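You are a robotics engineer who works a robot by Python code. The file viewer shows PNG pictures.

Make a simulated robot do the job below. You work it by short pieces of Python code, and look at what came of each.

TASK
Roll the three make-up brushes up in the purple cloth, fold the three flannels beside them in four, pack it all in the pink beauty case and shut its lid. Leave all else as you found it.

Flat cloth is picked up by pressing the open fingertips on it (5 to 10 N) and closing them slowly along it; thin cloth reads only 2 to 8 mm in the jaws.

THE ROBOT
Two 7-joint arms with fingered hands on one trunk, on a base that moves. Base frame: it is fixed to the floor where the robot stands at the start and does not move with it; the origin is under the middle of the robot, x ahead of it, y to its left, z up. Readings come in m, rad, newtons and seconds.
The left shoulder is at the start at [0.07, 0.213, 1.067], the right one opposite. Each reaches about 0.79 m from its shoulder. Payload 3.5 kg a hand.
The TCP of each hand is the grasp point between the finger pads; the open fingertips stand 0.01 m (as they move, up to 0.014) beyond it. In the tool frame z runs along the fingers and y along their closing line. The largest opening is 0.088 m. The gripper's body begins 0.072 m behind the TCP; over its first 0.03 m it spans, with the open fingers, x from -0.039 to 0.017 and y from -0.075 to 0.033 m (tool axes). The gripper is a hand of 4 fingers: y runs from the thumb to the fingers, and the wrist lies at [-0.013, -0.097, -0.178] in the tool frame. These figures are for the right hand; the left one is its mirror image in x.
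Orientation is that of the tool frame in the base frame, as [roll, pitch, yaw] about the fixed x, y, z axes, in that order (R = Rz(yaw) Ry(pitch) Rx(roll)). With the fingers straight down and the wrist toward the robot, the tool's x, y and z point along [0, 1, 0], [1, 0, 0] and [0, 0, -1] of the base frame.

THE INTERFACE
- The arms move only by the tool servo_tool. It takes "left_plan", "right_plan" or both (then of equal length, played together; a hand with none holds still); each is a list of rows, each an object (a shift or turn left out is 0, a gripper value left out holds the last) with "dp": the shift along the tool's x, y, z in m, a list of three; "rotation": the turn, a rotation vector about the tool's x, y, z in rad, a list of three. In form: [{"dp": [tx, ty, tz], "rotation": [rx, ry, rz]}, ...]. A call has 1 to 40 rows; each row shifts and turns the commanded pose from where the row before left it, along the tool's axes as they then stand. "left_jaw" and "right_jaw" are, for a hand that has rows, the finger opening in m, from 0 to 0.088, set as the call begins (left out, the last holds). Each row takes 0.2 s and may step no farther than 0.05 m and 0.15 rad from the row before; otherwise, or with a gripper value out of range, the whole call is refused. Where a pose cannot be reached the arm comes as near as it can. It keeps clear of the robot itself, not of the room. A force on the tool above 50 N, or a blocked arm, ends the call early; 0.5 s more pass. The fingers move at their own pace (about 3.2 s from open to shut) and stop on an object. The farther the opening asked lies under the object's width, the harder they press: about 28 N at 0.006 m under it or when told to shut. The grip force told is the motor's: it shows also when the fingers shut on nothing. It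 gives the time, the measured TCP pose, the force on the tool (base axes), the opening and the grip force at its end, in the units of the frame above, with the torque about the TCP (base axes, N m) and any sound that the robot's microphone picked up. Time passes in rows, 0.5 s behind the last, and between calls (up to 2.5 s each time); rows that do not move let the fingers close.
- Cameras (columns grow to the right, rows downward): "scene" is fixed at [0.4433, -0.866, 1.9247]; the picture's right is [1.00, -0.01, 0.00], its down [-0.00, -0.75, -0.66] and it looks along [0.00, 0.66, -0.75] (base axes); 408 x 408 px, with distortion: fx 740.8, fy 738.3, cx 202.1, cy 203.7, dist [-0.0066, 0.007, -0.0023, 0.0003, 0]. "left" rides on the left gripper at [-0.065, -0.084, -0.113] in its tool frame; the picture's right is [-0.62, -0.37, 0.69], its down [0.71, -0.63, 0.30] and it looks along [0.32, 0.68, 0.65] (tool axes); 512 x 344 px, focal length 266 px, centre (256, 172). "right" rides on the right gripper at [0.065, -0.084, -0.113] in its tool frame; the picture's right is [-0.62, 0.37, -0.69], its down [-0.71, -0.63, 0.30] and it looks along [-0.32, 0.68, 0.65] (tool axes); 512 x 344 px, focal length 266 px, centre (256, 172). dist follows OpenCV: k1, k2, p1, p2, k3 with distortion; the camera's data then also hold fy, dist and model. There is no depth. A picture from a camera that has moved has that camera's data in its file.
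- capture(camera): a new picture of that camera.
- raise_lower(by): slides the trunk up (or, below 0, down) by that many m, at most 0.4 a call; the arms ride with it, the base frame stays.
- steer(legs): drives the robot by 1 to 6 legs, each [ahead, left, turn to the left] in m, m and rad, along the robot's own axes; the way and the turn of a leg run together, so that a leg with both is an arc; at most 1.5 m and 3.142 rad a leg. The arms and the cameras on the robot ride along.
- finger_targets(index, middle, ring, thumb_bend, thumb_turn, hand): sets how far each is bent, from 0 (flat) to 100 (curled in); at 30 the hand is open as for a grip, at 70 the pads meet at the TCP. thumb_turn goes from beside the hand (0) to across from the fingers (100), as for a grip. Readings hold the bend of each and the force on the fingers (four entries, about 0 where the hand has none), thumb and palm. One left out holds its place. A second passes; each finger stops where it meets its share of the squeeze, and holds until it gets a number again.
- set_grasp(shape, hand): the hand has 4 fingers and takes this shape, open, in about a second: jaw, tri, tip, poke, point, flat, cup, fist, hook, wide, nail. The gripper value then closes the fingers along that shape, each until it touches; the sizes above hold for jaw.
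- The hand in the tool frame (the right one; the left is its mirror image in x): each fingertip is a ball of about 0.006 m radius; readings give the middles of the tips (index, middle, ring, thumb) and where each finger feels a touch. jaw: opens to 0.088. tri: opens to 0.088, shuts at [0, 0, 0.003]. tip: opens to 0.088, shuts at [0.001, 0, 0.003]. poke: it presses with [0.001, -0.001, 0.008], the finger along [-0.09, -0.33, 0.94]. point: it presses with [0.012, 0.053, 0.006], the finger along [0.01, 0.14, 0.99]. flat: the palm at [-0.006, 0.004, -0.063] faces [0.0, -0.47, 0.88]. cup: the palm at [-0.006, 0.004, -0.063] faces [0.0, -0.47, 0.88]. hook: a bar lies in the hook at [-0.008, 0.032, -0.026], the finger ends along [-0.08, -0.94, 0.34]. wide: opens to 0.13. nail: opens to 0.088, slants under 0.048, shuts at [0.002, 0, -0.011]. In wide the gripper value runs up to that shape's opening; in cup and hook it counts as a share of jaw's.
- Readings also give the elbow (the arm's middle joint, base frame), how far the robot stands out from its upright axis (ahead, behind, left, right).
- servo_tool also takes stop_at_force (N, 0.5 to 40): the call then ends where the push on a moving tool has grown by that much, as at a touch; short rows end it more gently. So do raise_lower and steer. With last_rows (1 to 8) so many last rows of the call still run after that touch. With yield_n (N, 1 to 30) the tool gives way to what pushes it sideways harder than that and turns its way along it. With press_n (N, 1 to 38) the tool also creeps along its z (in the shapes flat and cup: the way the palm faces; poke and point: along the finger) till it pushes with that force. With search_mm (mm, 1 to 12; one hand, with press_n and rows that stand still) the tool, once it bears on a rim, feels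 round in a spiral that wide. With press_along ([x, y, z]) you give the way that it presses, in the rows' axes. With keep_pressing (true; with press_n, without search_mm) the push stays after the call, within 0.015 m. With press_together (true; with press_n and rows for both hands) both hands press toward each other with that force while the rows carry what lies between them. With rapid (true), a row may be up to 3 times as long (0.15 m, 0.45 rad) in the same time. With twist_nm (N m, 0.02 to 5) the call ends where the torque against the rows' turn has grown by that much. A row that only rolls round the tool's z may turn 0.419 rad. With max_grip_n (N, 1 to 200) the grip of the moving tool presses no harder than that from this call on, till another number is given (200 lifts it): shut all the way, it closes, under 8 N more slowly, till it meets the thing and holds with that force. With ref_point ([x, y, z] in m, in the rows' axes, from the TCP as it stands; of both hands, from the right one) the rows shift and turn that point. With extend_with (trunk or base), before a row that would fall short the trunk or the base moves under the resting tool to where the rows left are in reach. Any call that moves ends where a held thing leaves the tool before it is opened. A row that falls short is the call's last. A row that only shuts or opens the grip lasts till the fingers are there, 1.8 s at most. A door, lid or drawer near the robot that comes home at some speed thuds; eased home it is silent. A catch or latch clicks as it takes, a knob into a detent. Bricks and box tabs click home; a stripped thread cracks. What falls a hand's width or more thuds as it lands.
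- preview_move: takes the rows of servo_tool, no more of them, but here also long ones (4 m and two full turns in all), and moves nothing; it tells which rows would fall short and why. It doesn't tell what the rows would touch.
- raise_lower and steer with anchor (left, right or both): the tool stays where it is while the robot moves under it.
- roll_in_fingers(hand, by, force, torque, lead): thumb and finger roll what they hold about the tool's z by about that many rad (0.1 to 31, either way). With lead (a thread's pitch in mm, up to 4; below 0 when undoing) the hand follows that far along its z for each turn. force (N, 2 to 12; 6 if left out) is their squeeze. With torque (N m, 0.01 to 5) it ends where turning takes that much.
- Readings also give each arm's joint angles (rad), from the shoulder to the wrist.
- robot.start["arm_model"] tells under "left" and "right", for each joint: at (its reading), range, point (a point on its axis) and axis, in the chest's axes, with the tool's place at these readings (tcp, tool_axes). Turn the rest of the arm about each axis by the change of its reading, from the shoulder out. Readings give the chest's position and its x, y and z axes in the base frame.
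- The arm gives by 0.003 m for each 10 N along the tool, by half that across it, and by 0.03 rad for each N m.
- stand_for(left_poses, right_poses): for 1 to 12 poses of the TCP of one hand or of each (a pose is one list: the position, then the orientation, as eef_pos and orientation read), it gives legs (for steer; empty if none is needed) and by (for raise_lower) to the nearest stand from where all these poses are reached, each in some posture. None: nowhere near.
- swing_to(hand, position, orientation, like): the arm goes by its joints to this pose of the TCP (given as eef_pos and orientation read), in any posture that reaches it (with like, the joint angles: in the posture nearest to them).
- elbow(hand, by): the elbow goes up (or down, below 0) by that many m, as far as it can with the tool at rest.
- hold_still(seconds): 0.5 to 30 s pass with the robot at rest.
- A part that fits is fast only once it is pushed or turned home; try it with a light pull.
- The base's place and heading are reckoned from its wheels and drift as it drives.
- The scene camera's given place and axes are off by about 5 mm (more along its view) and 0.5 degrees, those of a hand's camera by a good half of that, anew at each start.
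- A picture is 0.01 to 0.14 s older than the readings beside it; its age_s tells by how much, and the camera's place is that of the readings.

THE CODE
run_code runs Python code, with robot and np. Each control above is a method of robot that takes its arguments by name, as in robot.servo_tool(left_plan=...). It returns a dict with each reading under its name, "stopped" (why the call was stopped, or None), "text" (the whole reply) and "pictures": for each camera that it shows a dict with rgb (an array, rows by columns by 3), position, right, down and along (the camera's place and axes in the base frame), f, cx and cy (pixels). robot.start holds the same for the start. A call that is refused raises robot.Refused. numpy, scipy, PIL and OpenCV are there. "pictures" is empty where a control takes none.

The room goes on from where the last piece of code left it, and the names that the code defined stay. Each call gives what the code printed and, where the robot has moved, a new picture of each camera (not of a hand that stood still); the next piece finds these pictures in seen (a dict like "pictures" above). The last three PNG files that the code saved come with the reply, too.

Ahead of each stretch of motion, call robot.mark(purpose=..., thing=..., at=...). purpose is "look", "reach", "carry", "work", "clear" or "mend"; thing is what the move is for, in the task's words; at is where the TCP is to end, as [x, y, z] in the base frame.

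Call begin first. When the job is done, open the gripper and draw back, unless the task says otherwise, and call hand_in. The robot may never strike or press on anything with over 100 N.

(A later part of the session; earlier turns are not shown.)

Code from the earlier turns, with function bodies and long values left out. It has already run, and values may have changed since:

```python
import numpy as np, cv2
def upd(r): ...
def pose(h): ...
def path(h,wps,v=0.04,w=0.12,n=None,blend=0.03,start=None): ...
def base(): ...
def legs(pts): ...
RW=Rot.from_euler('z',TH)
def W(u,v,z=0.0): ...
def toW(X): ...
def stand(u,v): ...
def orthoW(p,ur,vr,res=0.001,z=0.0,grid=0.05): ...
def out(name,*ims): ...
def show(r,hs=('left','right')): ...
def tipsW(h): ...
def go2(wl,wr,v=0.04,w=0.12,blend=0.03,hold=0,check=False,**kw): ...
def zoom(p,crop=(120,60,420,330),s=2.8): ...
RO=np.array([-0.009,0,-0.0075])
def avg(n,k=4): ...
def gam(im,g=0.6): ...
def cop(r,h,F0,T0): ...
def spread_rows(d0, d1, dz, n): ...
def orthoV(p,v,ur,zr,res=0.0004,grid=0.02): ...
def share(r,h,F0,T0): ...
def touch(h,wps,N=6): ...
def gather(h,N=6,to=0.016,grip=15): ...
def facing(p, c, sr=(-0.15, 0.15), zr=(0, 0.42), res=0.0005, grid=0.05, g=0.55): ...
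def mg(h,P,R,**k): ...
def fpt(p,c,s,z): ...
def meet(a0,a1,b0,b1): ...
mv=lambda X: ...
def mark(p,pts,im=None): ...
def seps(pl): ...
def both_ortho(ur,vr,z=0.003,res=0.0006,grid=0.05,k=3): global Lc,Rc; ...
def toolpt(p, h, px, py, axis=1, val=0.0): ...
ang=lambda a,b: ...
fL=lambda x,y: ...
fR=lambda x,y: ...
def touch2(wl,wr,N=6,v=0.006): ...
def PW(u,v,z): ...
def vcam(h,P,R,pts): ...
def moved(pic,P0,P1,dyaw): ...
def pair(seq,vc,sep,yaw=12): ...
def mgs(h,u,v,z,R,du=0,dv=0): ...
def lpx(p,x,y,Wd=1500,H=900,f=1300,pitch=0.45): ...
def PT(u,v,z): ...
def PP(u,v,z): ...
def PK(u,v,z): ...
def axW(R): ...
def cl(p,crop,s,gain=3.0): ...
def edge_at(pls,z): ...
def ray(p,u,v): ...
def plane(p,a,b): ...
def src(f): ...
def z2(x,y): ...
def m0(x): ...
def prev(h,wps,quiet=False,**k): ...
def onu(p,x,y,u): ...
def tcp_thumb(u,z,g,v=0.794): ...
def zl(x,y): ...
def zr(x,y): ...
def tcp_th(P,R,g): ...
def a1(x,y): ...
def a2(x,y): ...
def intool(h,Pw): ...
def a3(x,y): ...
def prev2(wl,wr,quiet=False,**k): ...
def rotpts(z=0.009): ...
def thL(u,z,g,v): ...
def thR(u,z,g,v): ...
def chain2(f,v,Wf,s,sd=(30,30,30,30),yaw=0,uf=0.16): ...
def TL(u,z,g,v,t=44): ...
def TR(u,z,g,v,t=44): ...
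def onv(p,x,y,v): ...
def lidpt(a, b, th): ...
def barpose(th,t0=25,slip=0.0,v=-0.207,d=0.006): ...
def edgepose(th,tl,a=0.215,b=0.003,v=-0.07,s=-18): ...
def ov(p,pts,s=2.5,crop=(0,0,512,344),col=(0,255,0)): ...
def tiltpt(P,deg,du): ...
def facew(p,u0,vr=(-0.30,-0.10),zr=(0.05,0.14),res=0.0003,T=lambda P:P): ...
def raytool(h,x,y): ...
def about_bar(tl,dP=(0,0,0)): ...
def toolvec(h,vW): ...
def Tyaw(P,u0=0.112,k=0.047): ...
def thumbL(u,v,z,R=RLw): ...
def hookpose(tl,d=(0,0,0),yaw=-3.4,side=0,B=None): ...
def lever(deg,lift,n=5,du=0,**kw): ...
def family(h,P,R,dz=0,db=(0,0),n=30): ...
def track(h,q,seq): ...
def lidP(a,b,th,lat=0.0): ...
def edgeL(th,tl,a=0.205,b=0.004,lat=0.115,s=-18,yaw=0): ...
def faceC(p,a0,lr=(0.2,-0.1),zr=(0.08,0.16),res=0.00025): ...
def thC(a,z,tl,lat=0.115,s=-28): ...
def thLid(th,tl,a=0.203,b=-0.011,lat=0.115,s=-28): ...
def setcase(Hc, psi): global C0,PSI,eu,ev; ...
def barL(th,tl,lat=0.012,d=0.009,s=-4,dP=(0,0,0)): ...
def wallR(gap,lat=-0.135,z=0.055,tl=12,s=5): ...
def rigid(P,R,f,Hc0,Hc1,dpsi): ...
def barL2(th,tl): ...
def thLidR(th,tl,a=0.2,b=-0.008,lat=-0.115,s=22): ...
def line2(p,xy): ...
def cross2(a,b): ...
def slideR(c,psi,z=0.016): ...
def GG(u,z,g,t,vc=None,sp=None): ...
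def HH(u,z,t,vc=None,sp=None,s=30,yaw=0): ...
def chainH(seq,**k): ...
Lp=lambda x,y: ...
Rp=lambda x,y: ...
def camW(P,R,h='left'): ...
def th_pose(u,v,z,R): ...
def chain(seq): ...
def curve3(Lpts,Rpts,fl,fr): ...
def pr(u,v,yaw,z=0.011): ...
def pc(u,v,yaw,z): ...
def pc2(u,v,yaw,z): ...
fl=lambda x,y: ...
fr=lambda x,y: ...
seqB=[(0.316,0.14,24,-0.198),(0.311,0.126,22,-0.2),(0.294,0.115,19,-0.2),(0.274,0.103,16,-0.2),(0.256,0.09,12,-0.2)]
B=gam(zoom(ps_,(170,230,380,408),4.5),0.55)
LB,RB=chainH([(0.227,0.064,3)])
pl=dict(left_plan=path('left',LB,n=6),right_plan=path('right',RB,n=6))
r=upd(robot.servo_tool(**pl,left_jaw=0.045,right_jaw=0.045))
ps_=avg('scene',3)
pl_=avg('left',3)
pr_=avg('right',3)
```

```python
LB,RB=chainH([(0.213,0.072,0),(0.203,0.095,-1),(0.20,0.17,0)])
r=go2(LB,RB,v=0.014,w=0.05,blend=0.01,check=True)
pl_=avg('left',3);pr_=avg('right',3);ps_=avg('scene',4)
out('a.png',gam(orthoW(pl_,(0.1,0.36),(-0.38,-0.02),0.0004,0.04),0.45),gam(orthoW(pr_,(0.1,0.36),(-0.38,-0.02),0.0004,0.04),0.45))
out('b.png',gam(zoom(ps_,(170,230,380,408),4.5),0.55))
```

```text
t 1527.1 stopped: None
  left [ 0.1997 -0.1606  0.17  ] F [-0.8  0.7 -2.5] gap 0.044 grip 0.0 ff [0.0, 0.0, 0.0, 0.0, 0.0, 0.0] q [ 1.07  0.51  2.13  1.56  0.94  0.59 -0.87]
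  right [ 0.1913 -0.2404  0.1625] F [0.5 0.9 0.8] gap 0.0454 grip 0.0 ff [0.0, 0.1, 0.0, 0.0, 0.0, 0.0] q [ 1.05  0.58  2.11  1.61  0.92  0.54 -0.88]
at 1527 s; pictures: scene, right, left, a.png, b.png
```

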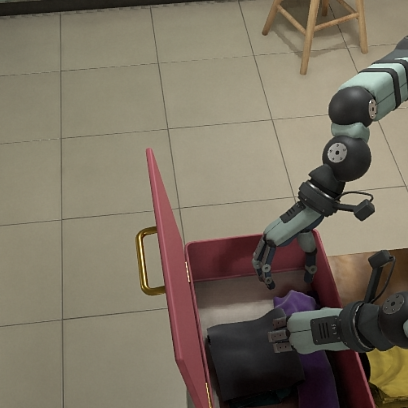

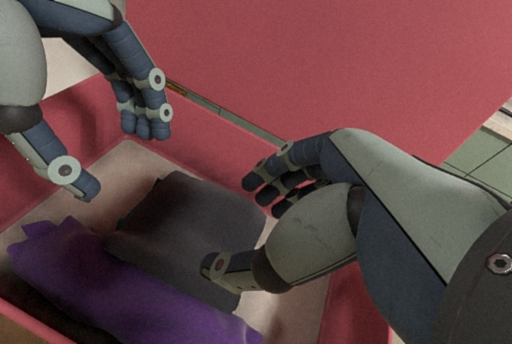

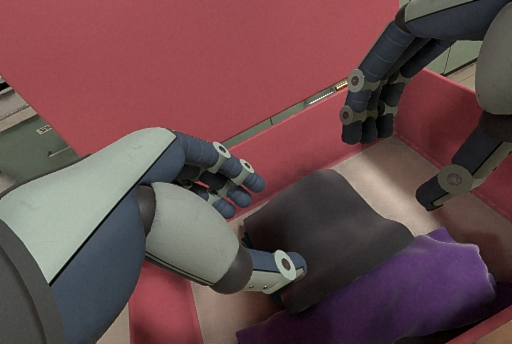

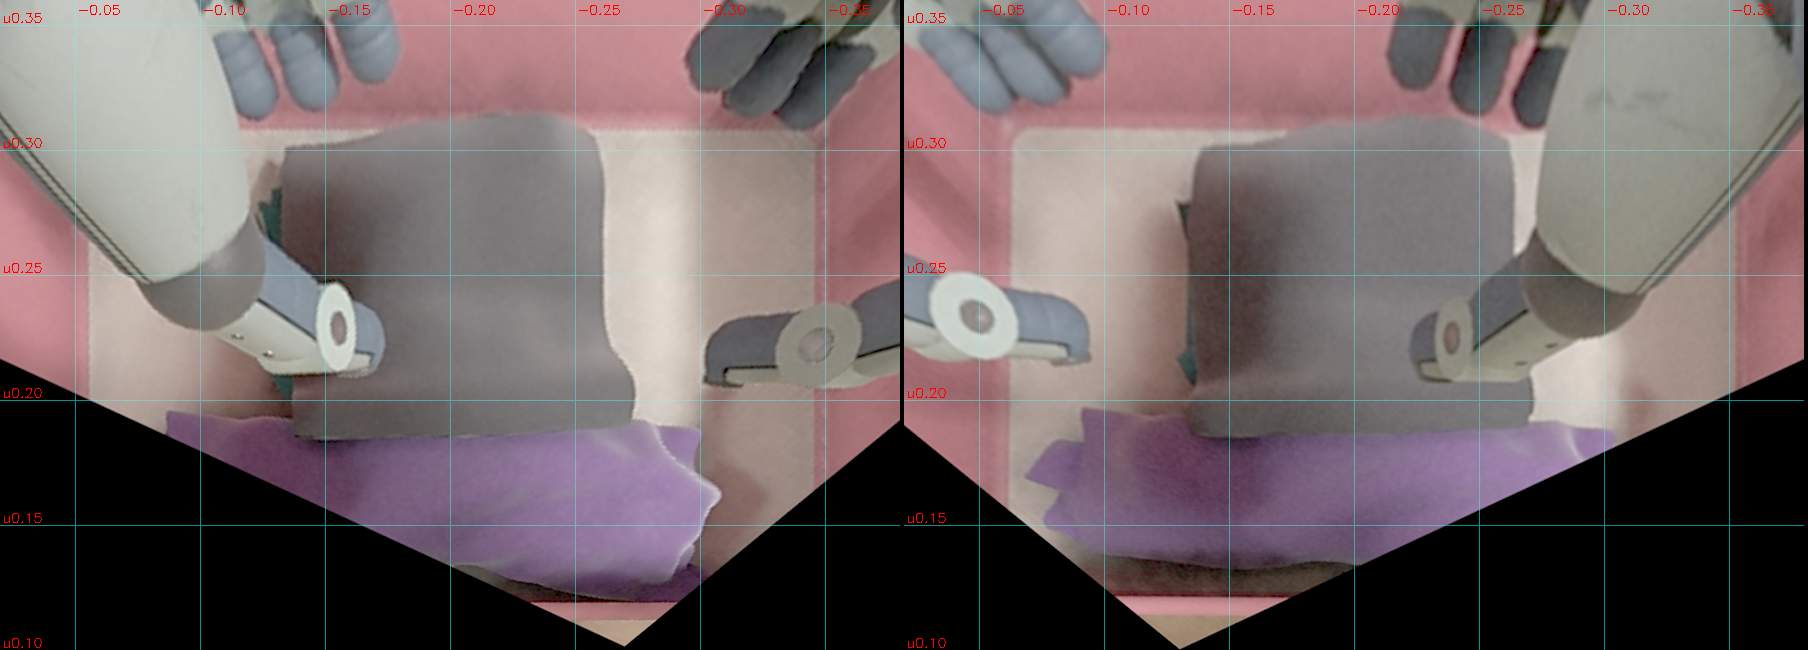

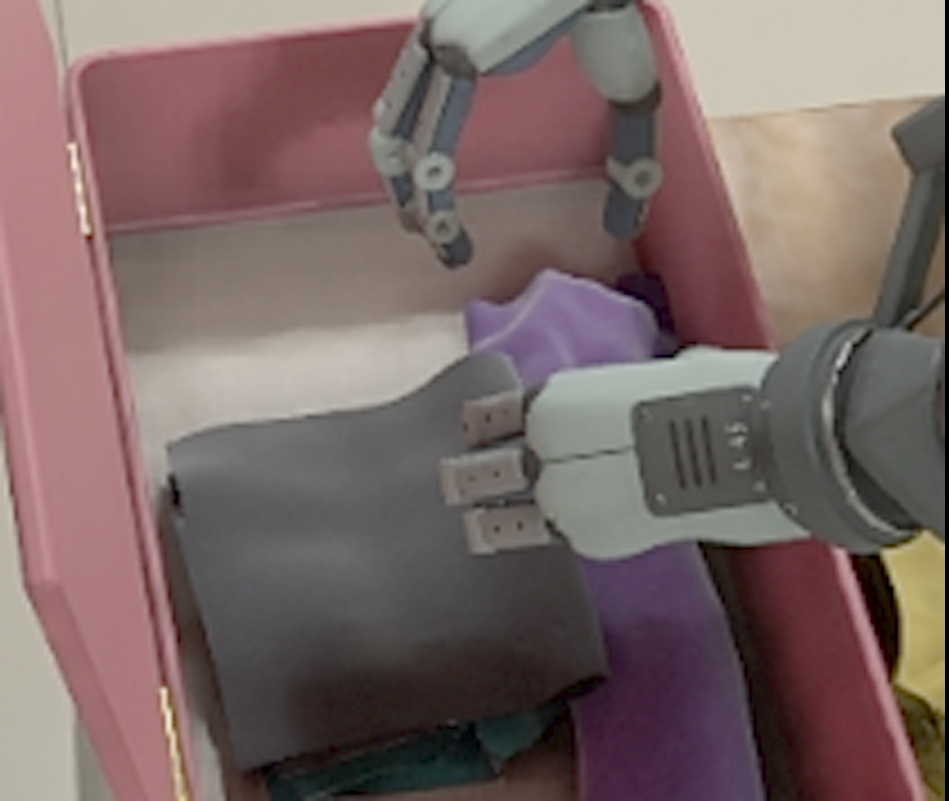

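```python
robot.mark(purpose='reach',thing='orange flannel',at=list(W(0.16,0.87,0.17)))
r=upd(robot.steer(legs=legs([stand(-0.43,0.10),stand(-0.43,0.84)])))
show(r); b=base(); print(toW([b[0],b[1],0]),np.degrees(b[2])+360, r['trunk travel left (down, up)'])
pl_=avg('left',4);pr_=avg('right',4)
out('a.png',gam(orthoW(pl_,(-0.03,0.27),(0.68,1.0),0.0004,0.012),0.8),gam(orthoW(pr_,(-0.03,0.27),(0.68,1.0),0.0004,0.012),0.8))
```

```text
t 1532.8 stopped: None
  left [0.1589 0.8886 0.1696] F [-0.6  0.7 -2.4] gap 0.044 grip 0.1 ff [0.0, 0.1, 0.0, 0.0, 0.0, 0.0] q [ 1.07  0.51  2.13  1.56  0.94  0.6  -0.87]
  right [0.1518 0.8091 0.1633] F [0.3 1.1 1.3] gap 0.0454 grip 0.1 ff [0.0, 0.1, 0.0, 0.0, 0.0, 0.0] q [ 1.05  0.59  2.11  1.61  0.91  0.54 -0.88]
[-0.433   0.8557 -0.843 ] 187.19592898854373 [-0.837, 0.003]
at 1533 s; pictures: scene, right, left, a.png
```

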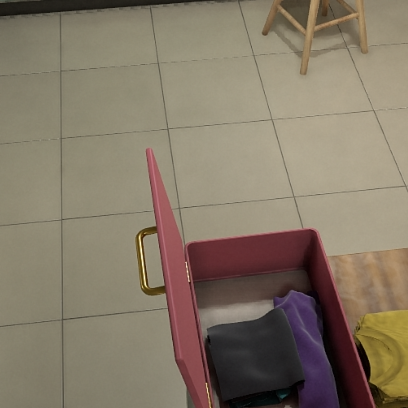

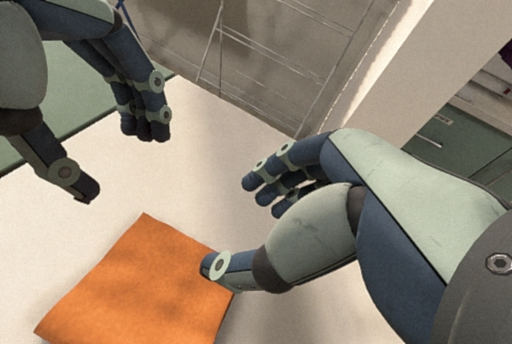

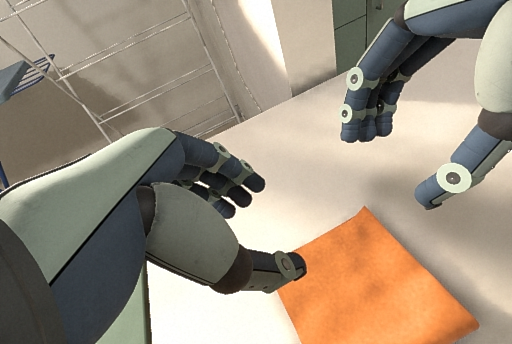

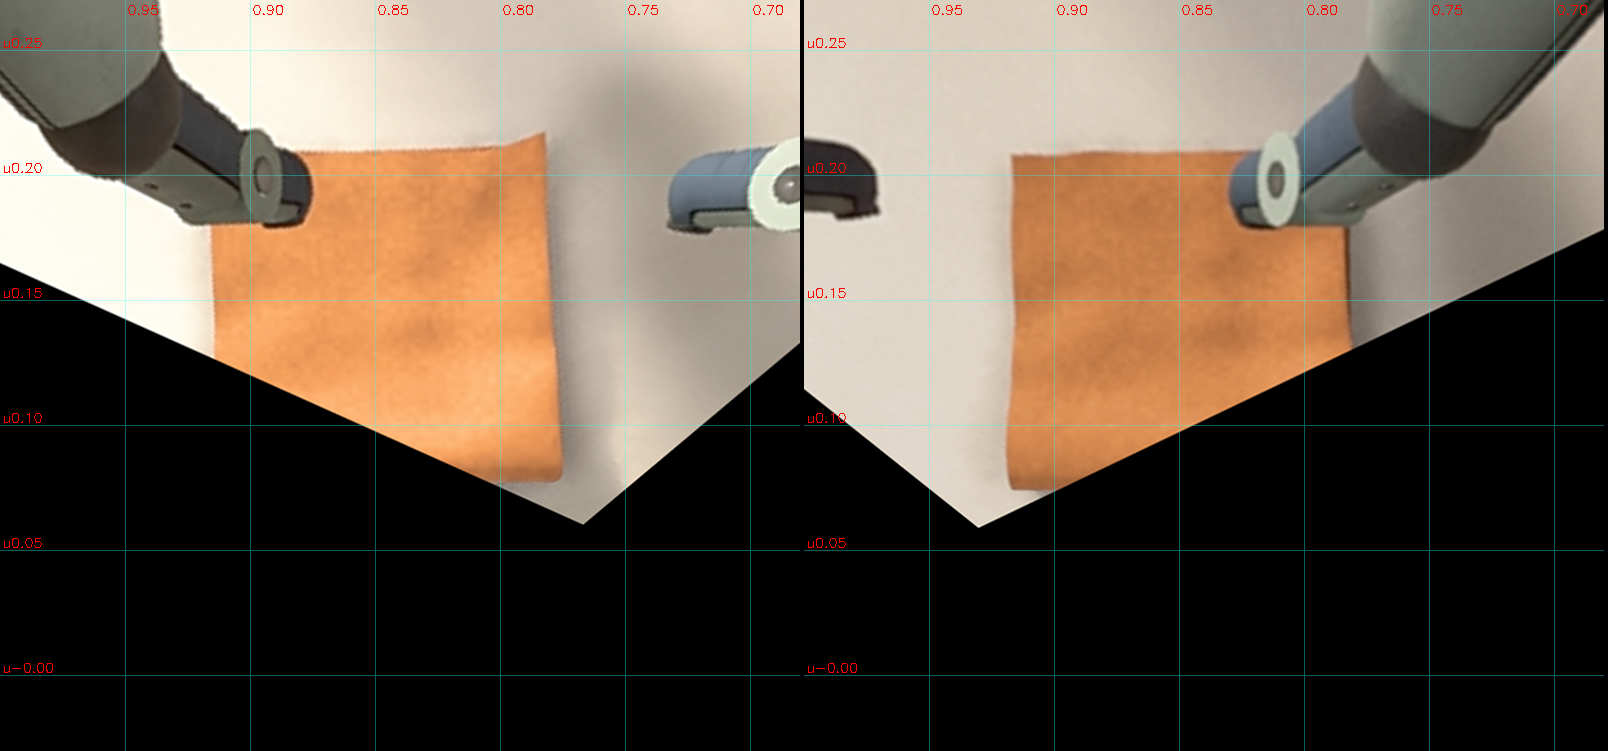

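```python
VC=0.847;SP=0.068
L,R_=chainH([(0.125,0.09,10),(0.117,0.05,14),(0.117,0.036,14)])
L3,R3=chainH([(0.117,0.012,14)]);L4,R4=chainH([(0.03,0.018,14)])
t=prev2(L+L3+L4,R_+R3+R4,v=0.03)
if 'every row' in t:
    robot.mark(purpose='reach',thing='orange flannel',at=list(L3[-1][0]))
    pl=dict(left_plan=path('left',L,n=11),right_plan=path('right',R_,n=11))
    r=upd(robot.servo_tool(**pl,left_jaw=0.0,right_jaw=0.0,max_grip_n=11))
    r=go2(L3,R3,v=0.005,stop_at_force=2.0)
    z0=toW(pose('left')[0])[2]
    z=[{'dp':[0,0,0]}]*2
    r=upd(robot.servo_tool(left_plan=z,right_plan=z,press_n=3));show(r)
    print(tipsW('left').round(4));print(tipsW('right').round(4)-RO)
    pl_=avg('left',2);pr_=avg('right',2)
    out('a.png',gam(orthoW(pl_,(-0.06,0.24),(0.7,1.0),0.0004,0.0),0.8),gam(orthoW(pr_,(-0.06,0.24),(0.7,1.0),0.0004,0.0),0.8))
```

```text
every row is in reach
t 1537.2 stopped: stopped in row 6 (right hand): the force on the tool changed by as much as was asked; the commanded pose now lies on the row's line, as far along as the tool got
  left [0.1174 0.8811 0.0208] F [-0.4  0.5 -1.8] gap 0.0 grip 11.2 ff [0.0, 0.1, 0.1, 0.1, 0.0, 0.1] q [ 0.72  0.57  1.79  1.56 -0.05  0.55 -1.48]
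  right [0.1085 0.8123 0.0125] F [0.5 0.9 1.5] gap 0.0 grip 11.3 ff [0.1, 0.1, 0.0, 0.0, 0.0, 0.1] q [ 0.68  0.62  1.8   1.59 -0.08  0.52 -1.51]
t 1538.3 stopped: None
  left [0.1178 0.8802 0.0191] F [-1.1  1.1 -0.3] gap 0.0 grip 10.8 ff [0.1, 0.1, 0.0, 0.1, 0.1, 0.1] q [ 0.72  0.56  1.78  1.55 -0.05  0.55 -1.48]
  right [0.1082 0.8138 0.0118] F [0.5 0.4 1.9] gap 0.0 grip 11.0 ff [0.0, 0.0, 0.1, 0.0, 0.0, 0.0] q [ 0.68  0.61  1.8   1.58 -0.08  0.52 -1.51]
[[0.1156 0.8741 0.0193]
 [0.1226 0.8879 0.013 ]
 [0.1183 0.9003 0.0098]
 [0.1186 0.882  0.0183]]
[[0.1203 0.8203 0.0209]
 [0.1194 0.8065 0.0113]
 [0.1179 0.7944 0.0092]
 [0.1167 0.8139 0.0174]]
at 1539 s; pictures: scene, right, left, a.png
```

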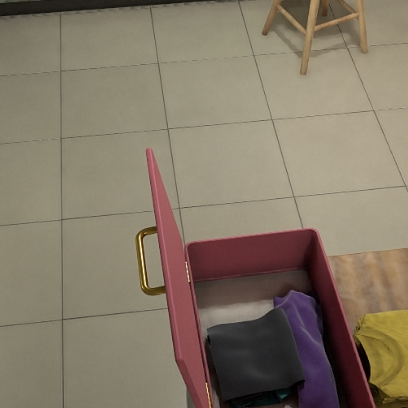

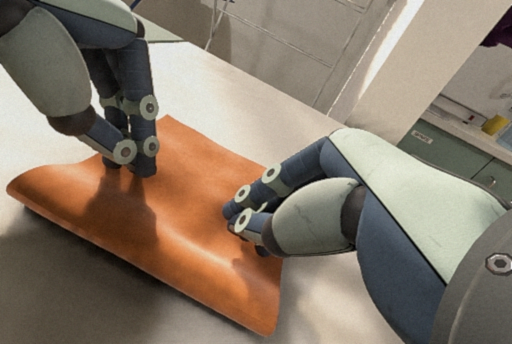

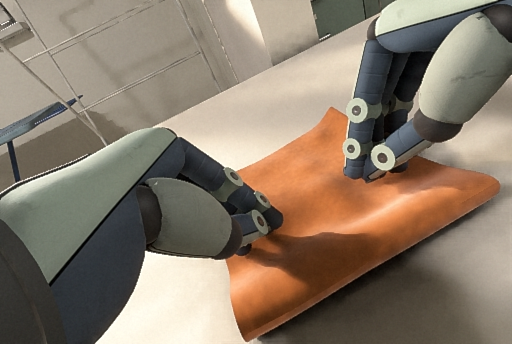

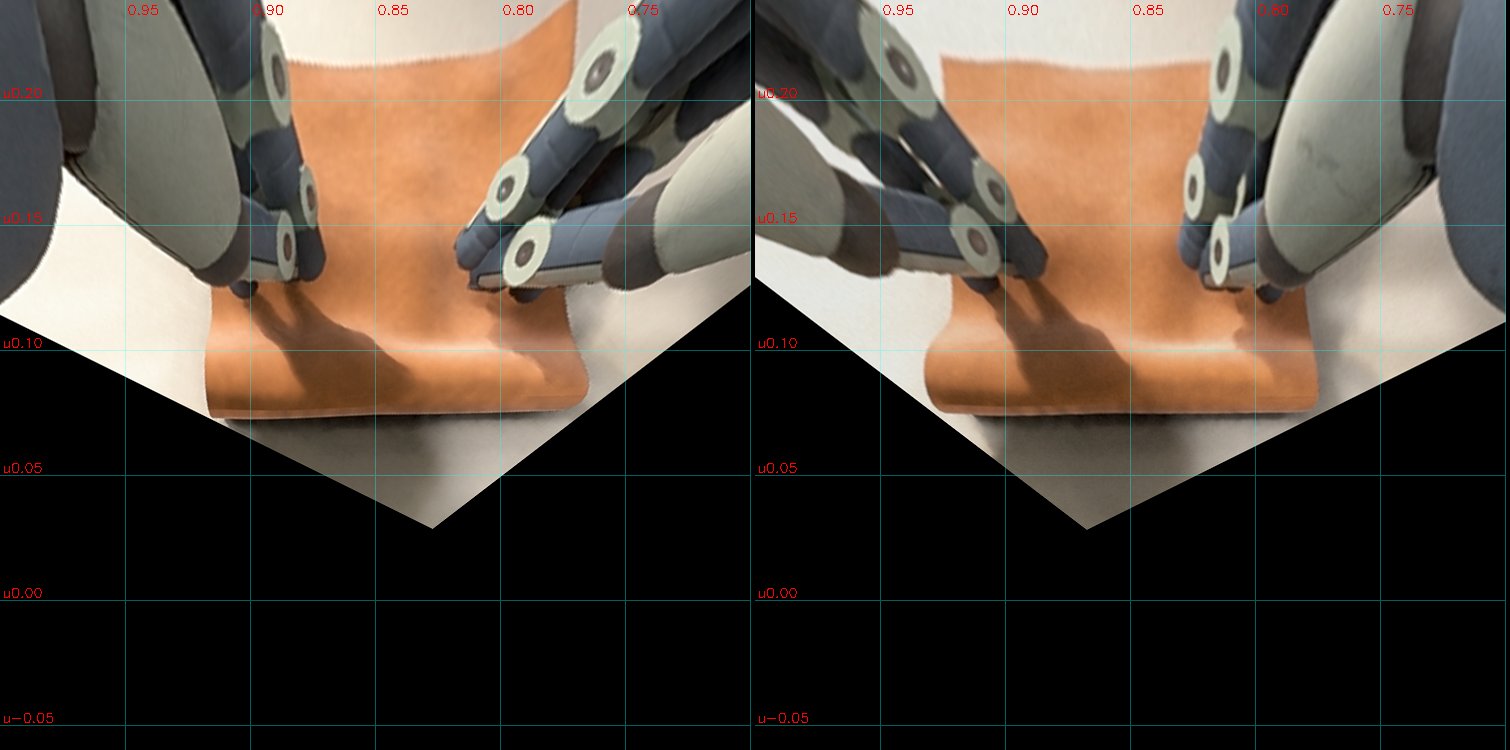

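```python
def shift2(du,dv=0,dz=0):
    o=[]
    for h in ('left','right'):
        p,R=pose(h);o.append([(p+RW.apply([du,dv,0])+[0,0,dz],R)])
    return o
a,b_=shift2(-0.07)
robot.mark(purpose='carry',thing='orange flannel',at=list(W(0.033,0.881,0.019)))
r=go2(a,b_,v=0.009,press_n=3)
print(tipsW('left').round(4));print(tipsW('right').round(4)-RO)
pl_=avg('left',2);pr_=avg('right',2)
out('a.png',gam(orthoW(pl_,(-0.06,0.2),(0.7,1.0),0.0004,0.0),0.8),gam(orthoW(pr_,(-0.06,0.2),(0.7,1.0),0.0004,0.0),0.8))
```

```text
t 1541.5 stopped: None
  left [0.0517 0.8755 0.0181] F [1.7 0.3 6.7] gap 0.0 grip 11.0 ff [0.1, 0.0, 0.0, 0.0, 0.0, 0.0] q [ 0.64  0.65  1.67  1.77 -0.28  0.66 -1.59]
  right [0.0413 0.8165 0.0109] F [2.4 1.4 8.6] gap 0.0 grip 11.0 ff [0.0, 0.0, 0.1, 0.1, 0.0, 0.0] q [ 0.59  0.7   1.69  1.8  -0.3   0.62 -1.62]
[[0.0499 0.8705 0.0177]
 [0.0571 0.8822 0.0103]
 [0.0559 0.896  0.0087]
 [0.0528 0.8779 0.0169]]
[[0.0533 0.823  0.02  ]
 [0.0524 0.8093 0.0104]
 [0.0583 0.7968 0.0079]
 [0.0497 0.8167 0.0165]]
at 1542 s; pictures: scene, right, left, a.png
```

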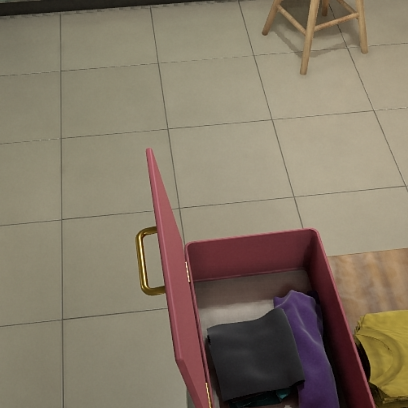

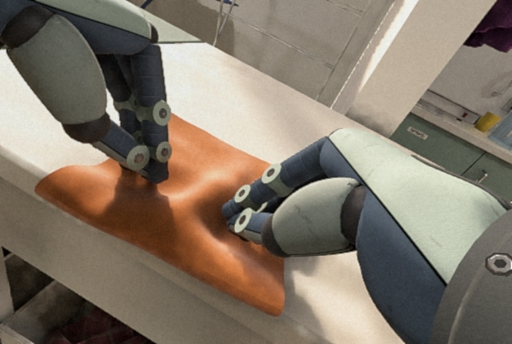

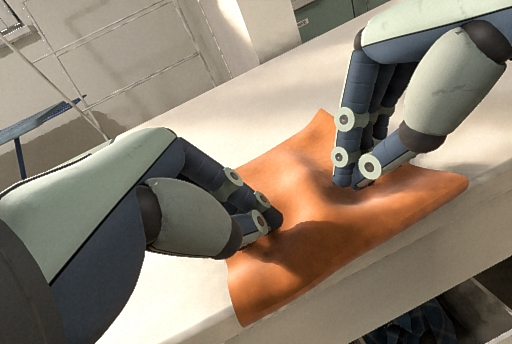

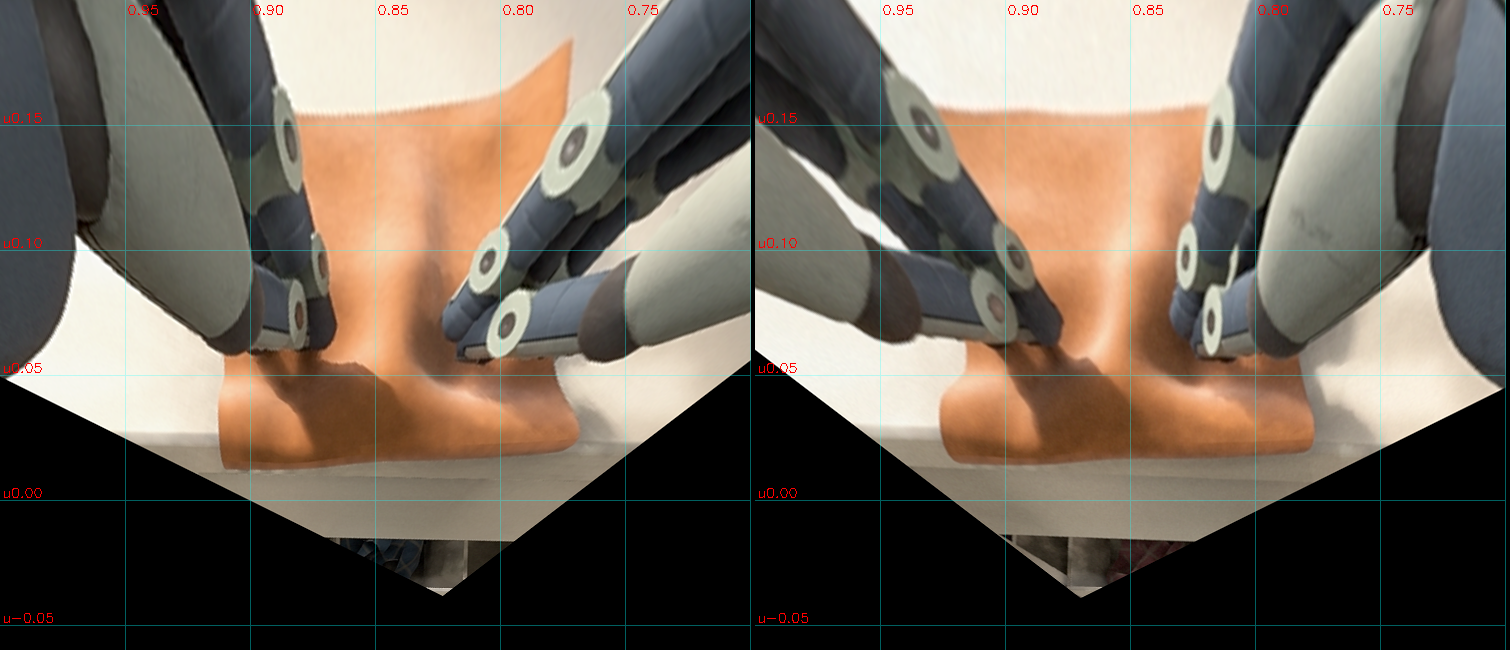

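```python
pL,RL=pose('left');pR,RR=pose('right')
a=[(pL+RW.apply([-0.005,0.002,0])+[0,0,0.0008],RL),(pL+RW.apply([-0.021,0.005,0])+[0,0,0.0008],RL)]
b_=[(pR+RW.apply([-0.005,-0.002,0])+[0,0,0.0008],RR),(pR+RW.apply([-0.023,-0.005,0])+[0,0,0.0008],RR)]
r=go2(a,b_,v=0.006,blend=0.003)
print(tipsW('left').round(4));print(tipsW('right').round(4)-RO)
pl_=avg('left',2);pr_=avg('right',2)
out('a.png',gam(orthoW(pl_,(-0.06,0.2),(0.7,1.0),0.0004,0.0),0.8),gam(orthoW(pr_,(-0.06,0.2),(0.7,1.0),0.0004,0.0),0.8))
```

```text
t 1545.7 stopped: None
  left [0.0298 0.8804 0.0181] F [1.2 0.4 5.2] gap 0.0 grip 11.2 ff [0.0, 0.0, 0.0, 0.1, 0.0, 0.0] q [ 0.62  0.68  1.63  1.84 -0.35  0.68 -1.64]
  right [0.0176 0.8123 0.0117] F [2.  0.9 7.1] gap 0.0 grip 10.8 ff [0.0, 0.0, 0.0, 0.0, 0.0, 0.1] q [ 0.56  0.74  1.65  1.87 -0.38  0.65 -1.67]
[[0.0279 0.8754 0.0177]
 [0.0351 0.8871 0.0103]
 [0.0357 0.9012 0.0089]
 [0.0308 0.8828 0.0169]]
[[0.0298 0.8189 0.0208]
 [0.0288 0.8051 0.0112]
 [0.0347 0.7926 0.0087]
 [0.0261 0.8125 0.0173]]
at 1546 s; pictures: scene, right, left, a.png
```

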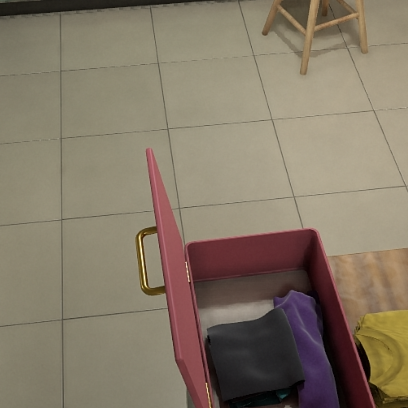

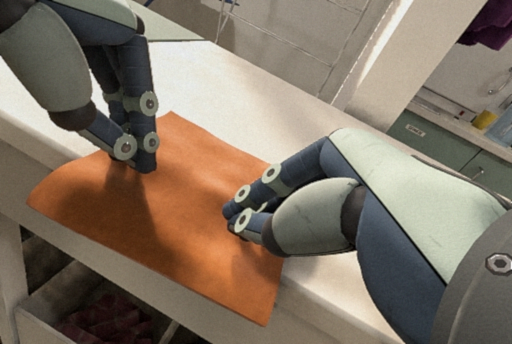

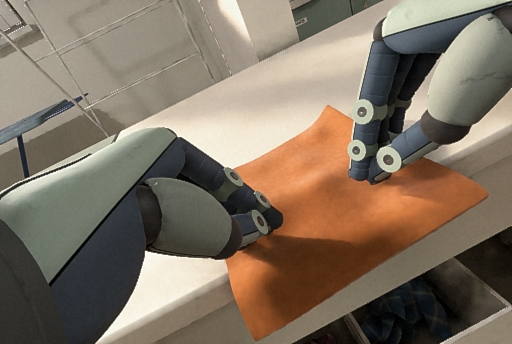

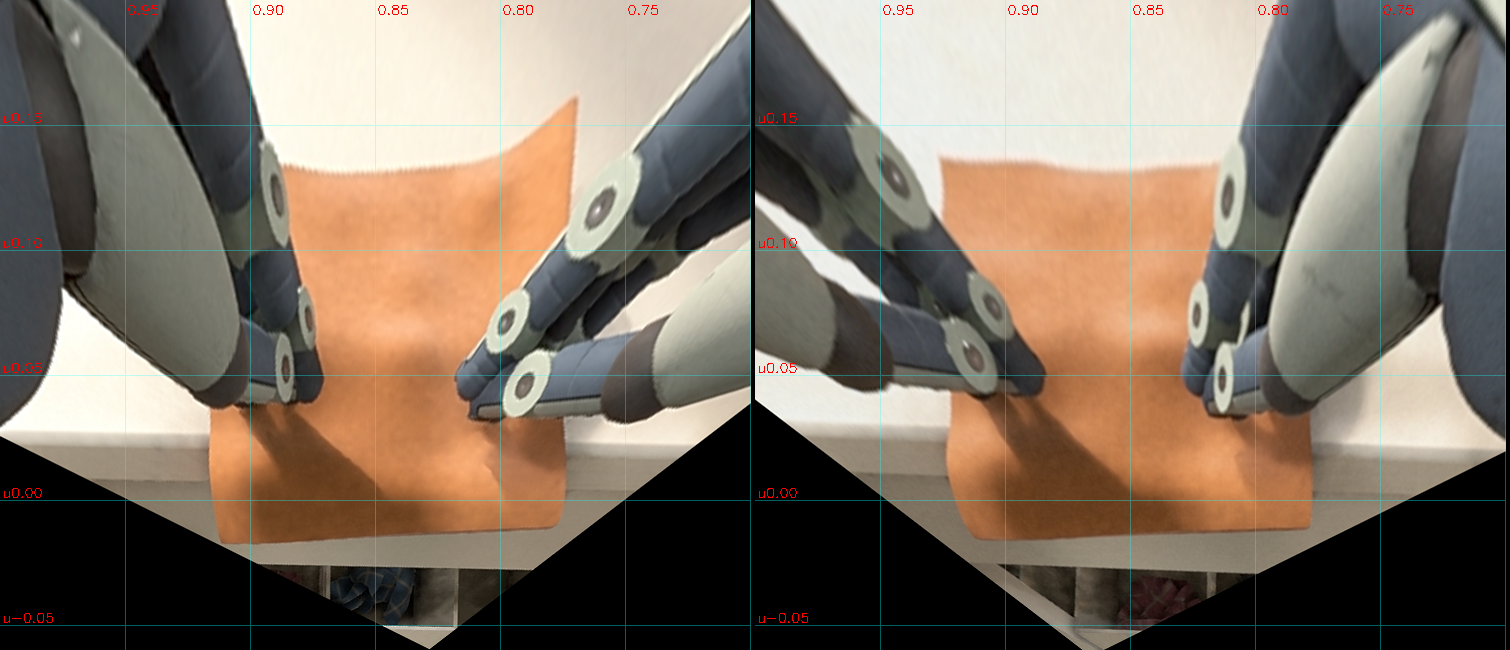

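```python
VC=0.847;SP=0.086;DU=0.015
L0,R0_=chainH([(0.028,0.045,15)],sp=0.072)
L1,R1_=chainH([(0.005,0.068,24),(-0.018,0.06,34)],sp=0.082)
L,R_=chain([(-0.068,-0.02,0.088,45),(-0.057,-0.045,0.088,60),(-0.042,-0.051,0.088,65)])
L2,R2=chain([(-0.005,-0.052,0.088,65),(-0.013,-0.024,0.088,62),(-0.012,-0.003,0.088,52)])
t=prev2(L0+L1+L+L2,R0_+R1_+R_+R2,v=0.05,w=0.14)
if 'every row' in t:
    robot.mark(purpose='reach',thing='orange flannel',at=list(L[-1][0]))
    r=go2(L0,R0_,v=0.015)
    r=go2(L1+L,R1_+R_,v=0.02,w=0.09,blend=0.015,check=True,left_jaw=0.088,right_jaw=0.088)
    print(tipsW('left').round(4));print(tipsW('right').round(4)-RO)
    pl_=avg('left',2);pr_=avg('right',2)
    out('a.png',gam(zoom(pl_,(100,80,512,344),2.3),0.7),gam(zoom(pr_,(0,80,412,344),2.3),0.7))
```

```text
every row is in reach
t 1550.4 stopped: None
  left [0.0268 0.8829 0.0398] F [-0.5  0.7 -2.2] gap 0.0 grip 3.0 ff [0.0, 0.0, 0.0, 0.0, 0.1, 0.1] q [ 0.62  0.72  1.66  1.92 -0.32  0.74 -1.64]
  right [0.0182 0.8103 0.0331] F [0.1 1.5 1.3] gap 0.0 grip 2.6 ff [0.0, 0.0, 0.0, 0.0, 0.0, 0.0] q [ 0.57  0.77  1.68  1.94 -0.35  0.69 -1.67]
t 1553.2 stopped: None
  left [-0.0058  0.8899 -0.0062] F [-0.7  0.7 -2.6] gap 0.0802 grip 0.1 ff [0.1, 0.0, 0.1, 0.0, 0.0, 0.0] q [ 0.19  0.3   1.68  1.04 -1.25 -0.42 -2.06]
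  right [-0.0144  0.8037 -0.0133] F [0.6 0.9 1.1] gap 0.0869 grip 0.1 ff [0.0, 0.0, 0.0, 0.0, 0.1, 0.0] q [ 0.15  0.31  1.71  1.02 -1.26 -0.46 -2.03]
[[ 0.0137  0.8844  0.0358]
 [ 0.0216  0.8959  0.036 ]
 [ 0.0257  0.9109  0.0341]
 [-0.0257  0.8895 -0.0528]]
[[ 0.0138  0.8098  0.0365]
 [ 0.0218  0.7982  0.0354]
 [ 0.0264  0.7835  0.0352]
 [-0.0254  0.8042 -0.0517]]
at 1554 s; pictures: scene, right, left, a.png
```

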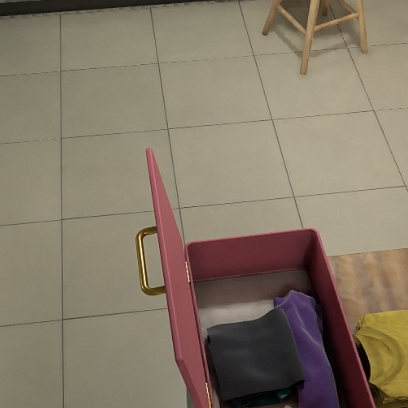

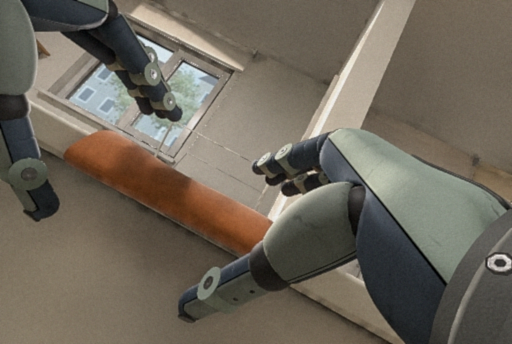

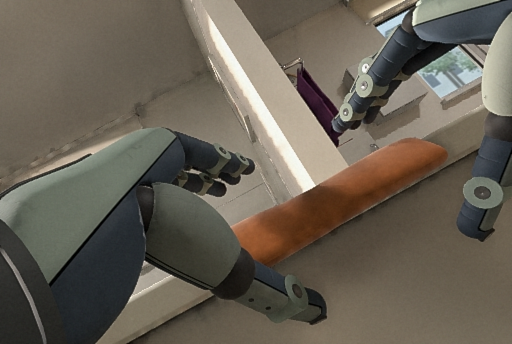

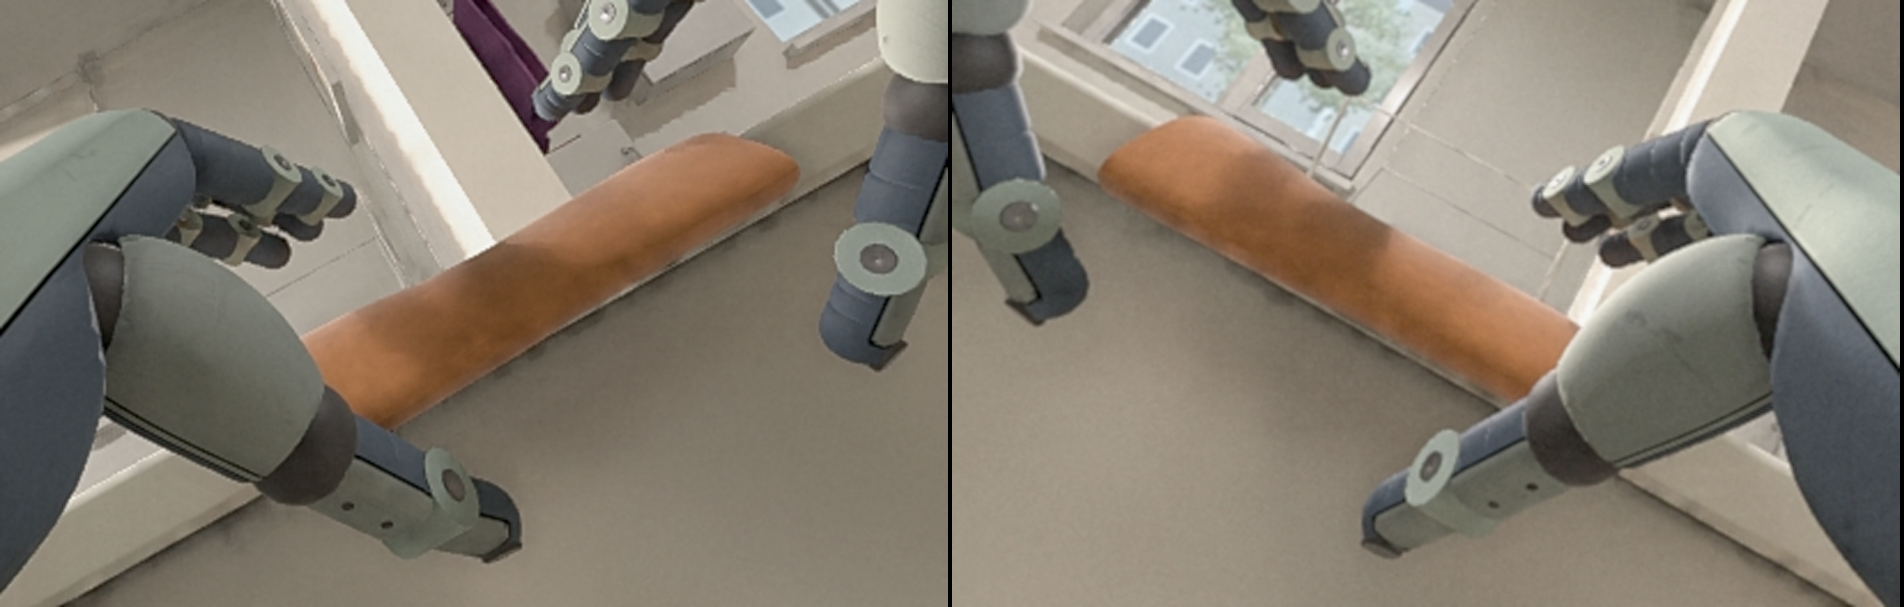

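```python
L,R_=chain([(-0.024,-0.053,0.088,65),(-0.006,-0.053,0.088,66),(-0.008,-0.042,0.088,66),(-0.012,-0.03,0.088,65),(-0.0135,-0.018,0.088,62),(-0.013,-0.009,0.088,58)])
r=go2(L,R_,v=0.006,w=0.06,blend=0.004,stop_at_force=6)
if not r['stopped']:
    L,R_=chain([(-0.013,0.0,0.035,49)])
    pl=dict(left_plan=path('left',L,n=9),right_plan=path('right',R_,n=9))
    r=upd(robot.servo_tool(**pl,left_jaw=0.035,right_jaw=0.035));show(r)
print(tipsW('left').round(4));print(tipsW('right').round(4)-RO)
pl_=avg('left',2);pr_=avg('right',2)
out('a.png',gam(zoom(pl_,(100,80,512,344),2.3),0.7),gam(zoom(pr_,(0,80,412,344),2.3),0.7))
```

```text
t 1559.5 stopped: None
  left [0.0286 0.8896 0.0338] F [-1.   0.8 -2.7] gap 0.0802 grip 0.1 ff [0.0, 0.0, 0.0, 0.0, 0.1, 0.0] q [ 0.34  0.47  1.59  1.42 -1.12 -0.1  -2.17]
  right [0.0194 0.8041 0.026 ] F [0.5 1.1 1. ] gap 0.0869 grip 0.1 ff [0.0, 0.0, 0.1, 0.0, 0.0, 0.1] q [ 0.3   0.51  1.6   1.42 -1.13 -0.14 -2.15]
t 1561.8 stopped: None
  left [0.0172 0.8903 0.0181] F [-0.8  0.6 -2.3] gap 0.0346 grip 0.1 ff [0.0, 0.0, 0.1, 0.0, 0.0, 0.1] q [ 0.32  0.52  1.6   1.52 -1.03  0.02 -2.17]
  right [0.009  0.8037 0.0103] F [0.5 1.  1.3] gap 0.0338 grip 0.0 ff [0.0, 0.1, 0.0, 0.0, 0.0, 0.1] q [ 0.29  0.56  1.61  1.52 -1.04 -0.02 -2.15]
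[[ 0.0332  0.8848  0.0368]
 [ 0.0387  0.896   0.0313]
 [ 0.0417  0.9107  0.0287]
 [ 0.0025  0.8889 -0.0033]]
[[ 0.0345  0.8101  0.0355]
 [ 0.0395  0.7977  0.03  ]
 [ 0.0422  0.7832  0.0294]
 [ 0.0044  0.8054 -0.0016]]
at 1562 s; pictures: scene, right, left, a.png
```

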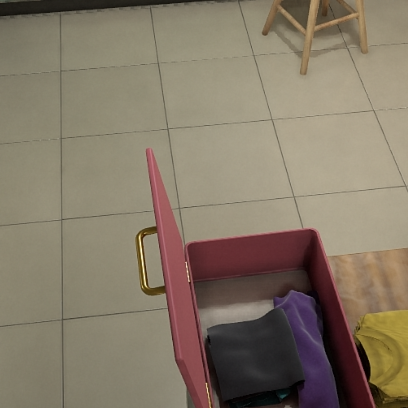

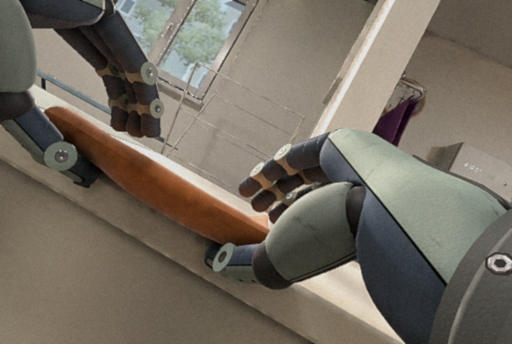

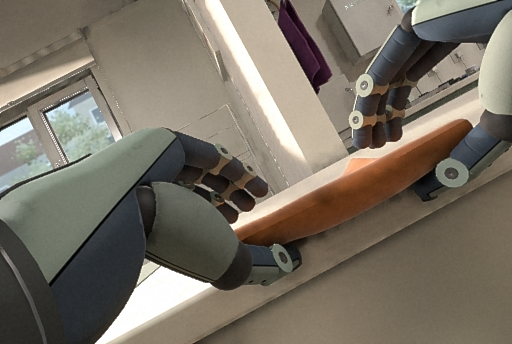

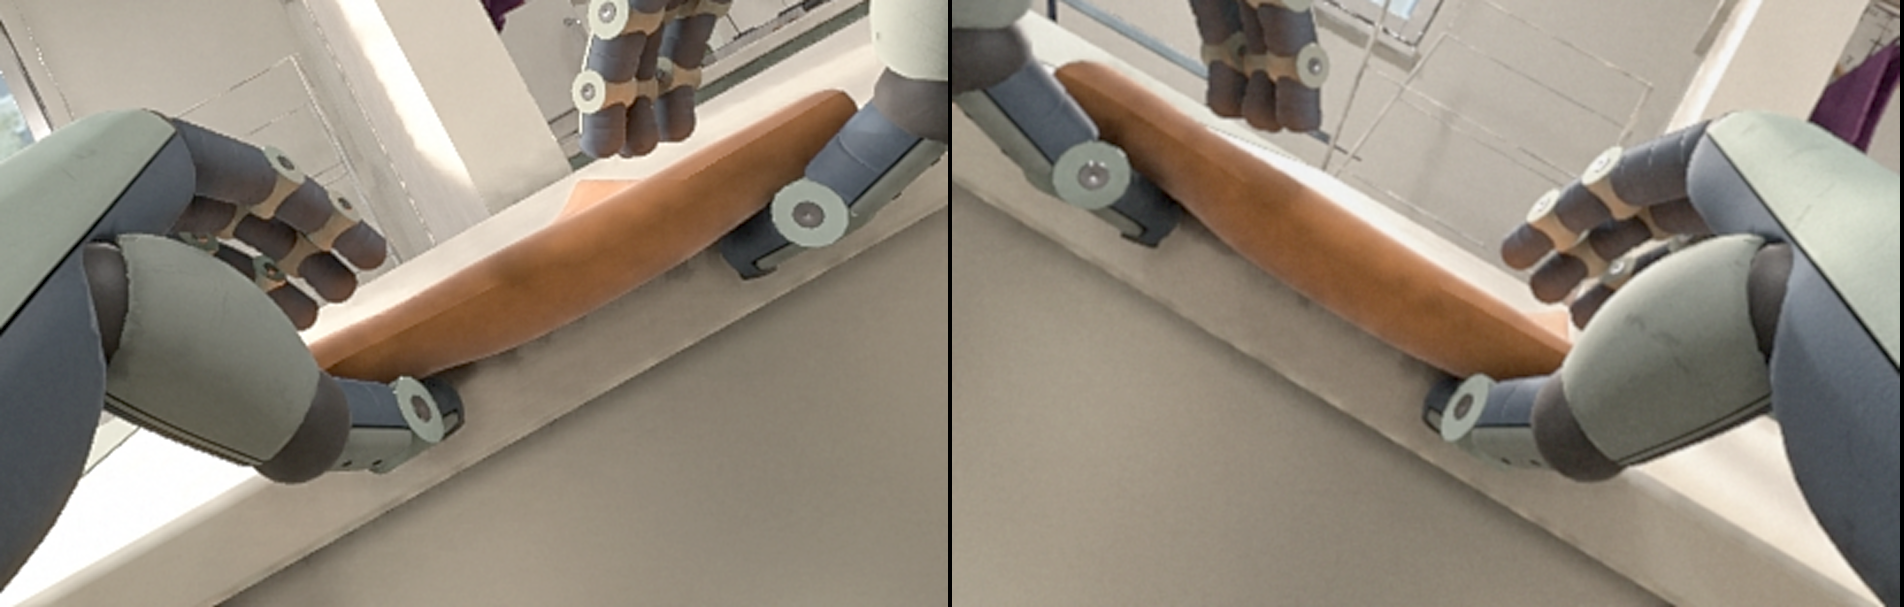

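```python
L,R_=chain([(-0.012,0.0085,0.0,45)])
H=[{'dp':[0,0,0]}]*4
pl=dict(left_plan=path('left',L,n=7)+H,right_plan=path('right',R_,n=7)+H)
r=upd(robot.servo_tool(**pl,left_jaw=0.0,right_jaw=0.0,max_grip_n=11));show(r)
pl_=avg('left',1);pr_=avg('right',1)
out('b.png',gam(zoom(pl_,(100,80,512,344),2.3),0.7),gam(zoom(pr_,(0,80,412,344),2.3),0.7))
if r['left_gripper_force']>8 and r['right_gripper_force']>8:
    SP=0.084
    L,R_=chainH([(0.011,0.037,45),(0.035,0.085,40),(0.072,0.135,32),(0.092,0.17,28),(0.104,0.22,25),(0.11,0.28,25)])
    robot.mark(purpose='carry',thing='orange flannel',at=list(L[-1][0]))
    r=go2(L,R_,v=0.02,w=0.06,check=True)
    pl_=avg('left',1);pr_=avg('right',1)
    out('a.png',gam(zoom(pl_,(100,80,512,344),2.3),0.7),gam(zoom(pr_,(0,80,412,344),2.3),0.7))
```

```text
t 1564.3 stopped: None
  left [0.0067 0.8895 0.0139] F [-0.9  0.  -0.3] gap 0.0 grip 10.8 ff [0.0, 0.1, 0.0, 0.0, 0.1, 0.0] q [ 0.32  0.56  1.59  1.6  -1.    0.1  -2.16]
  right [-0.002   0.8042  0.008 ] F [0.9 1.6 5.9] gap 0.0 grip 11.3 ff [0.0, 0.0, 0.1, 0.0, 0.0, 0.0] q [ 0.28  0.59  1.6   1.6  -1.02  0.05 -2.15]
t 1568.3 stopped: None
  left [0.1104 0.8889 0.279 ] F [-0.8  0.6 -2.7] gap 0.0 grip 11.1 ff [0.0, 0.0, 0.1, 0.1, 0.0, 0.0] q [ 1.06  0.73  2.12  2.12  0.69  0.89 -0.94]
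  right [0.1031 0.8044 0.2692] F [0.6 1.1 0.9] gap 0.0 grip 11.1 ff [0.0, 0.0, 0.1, 0.0, 0.1, 0.0] q [ 1.05  0.82  2.08  2.16  0.62  0.87 -0.95]
at 1569 s; pictures: scene, right, left, b.png, a.png
```

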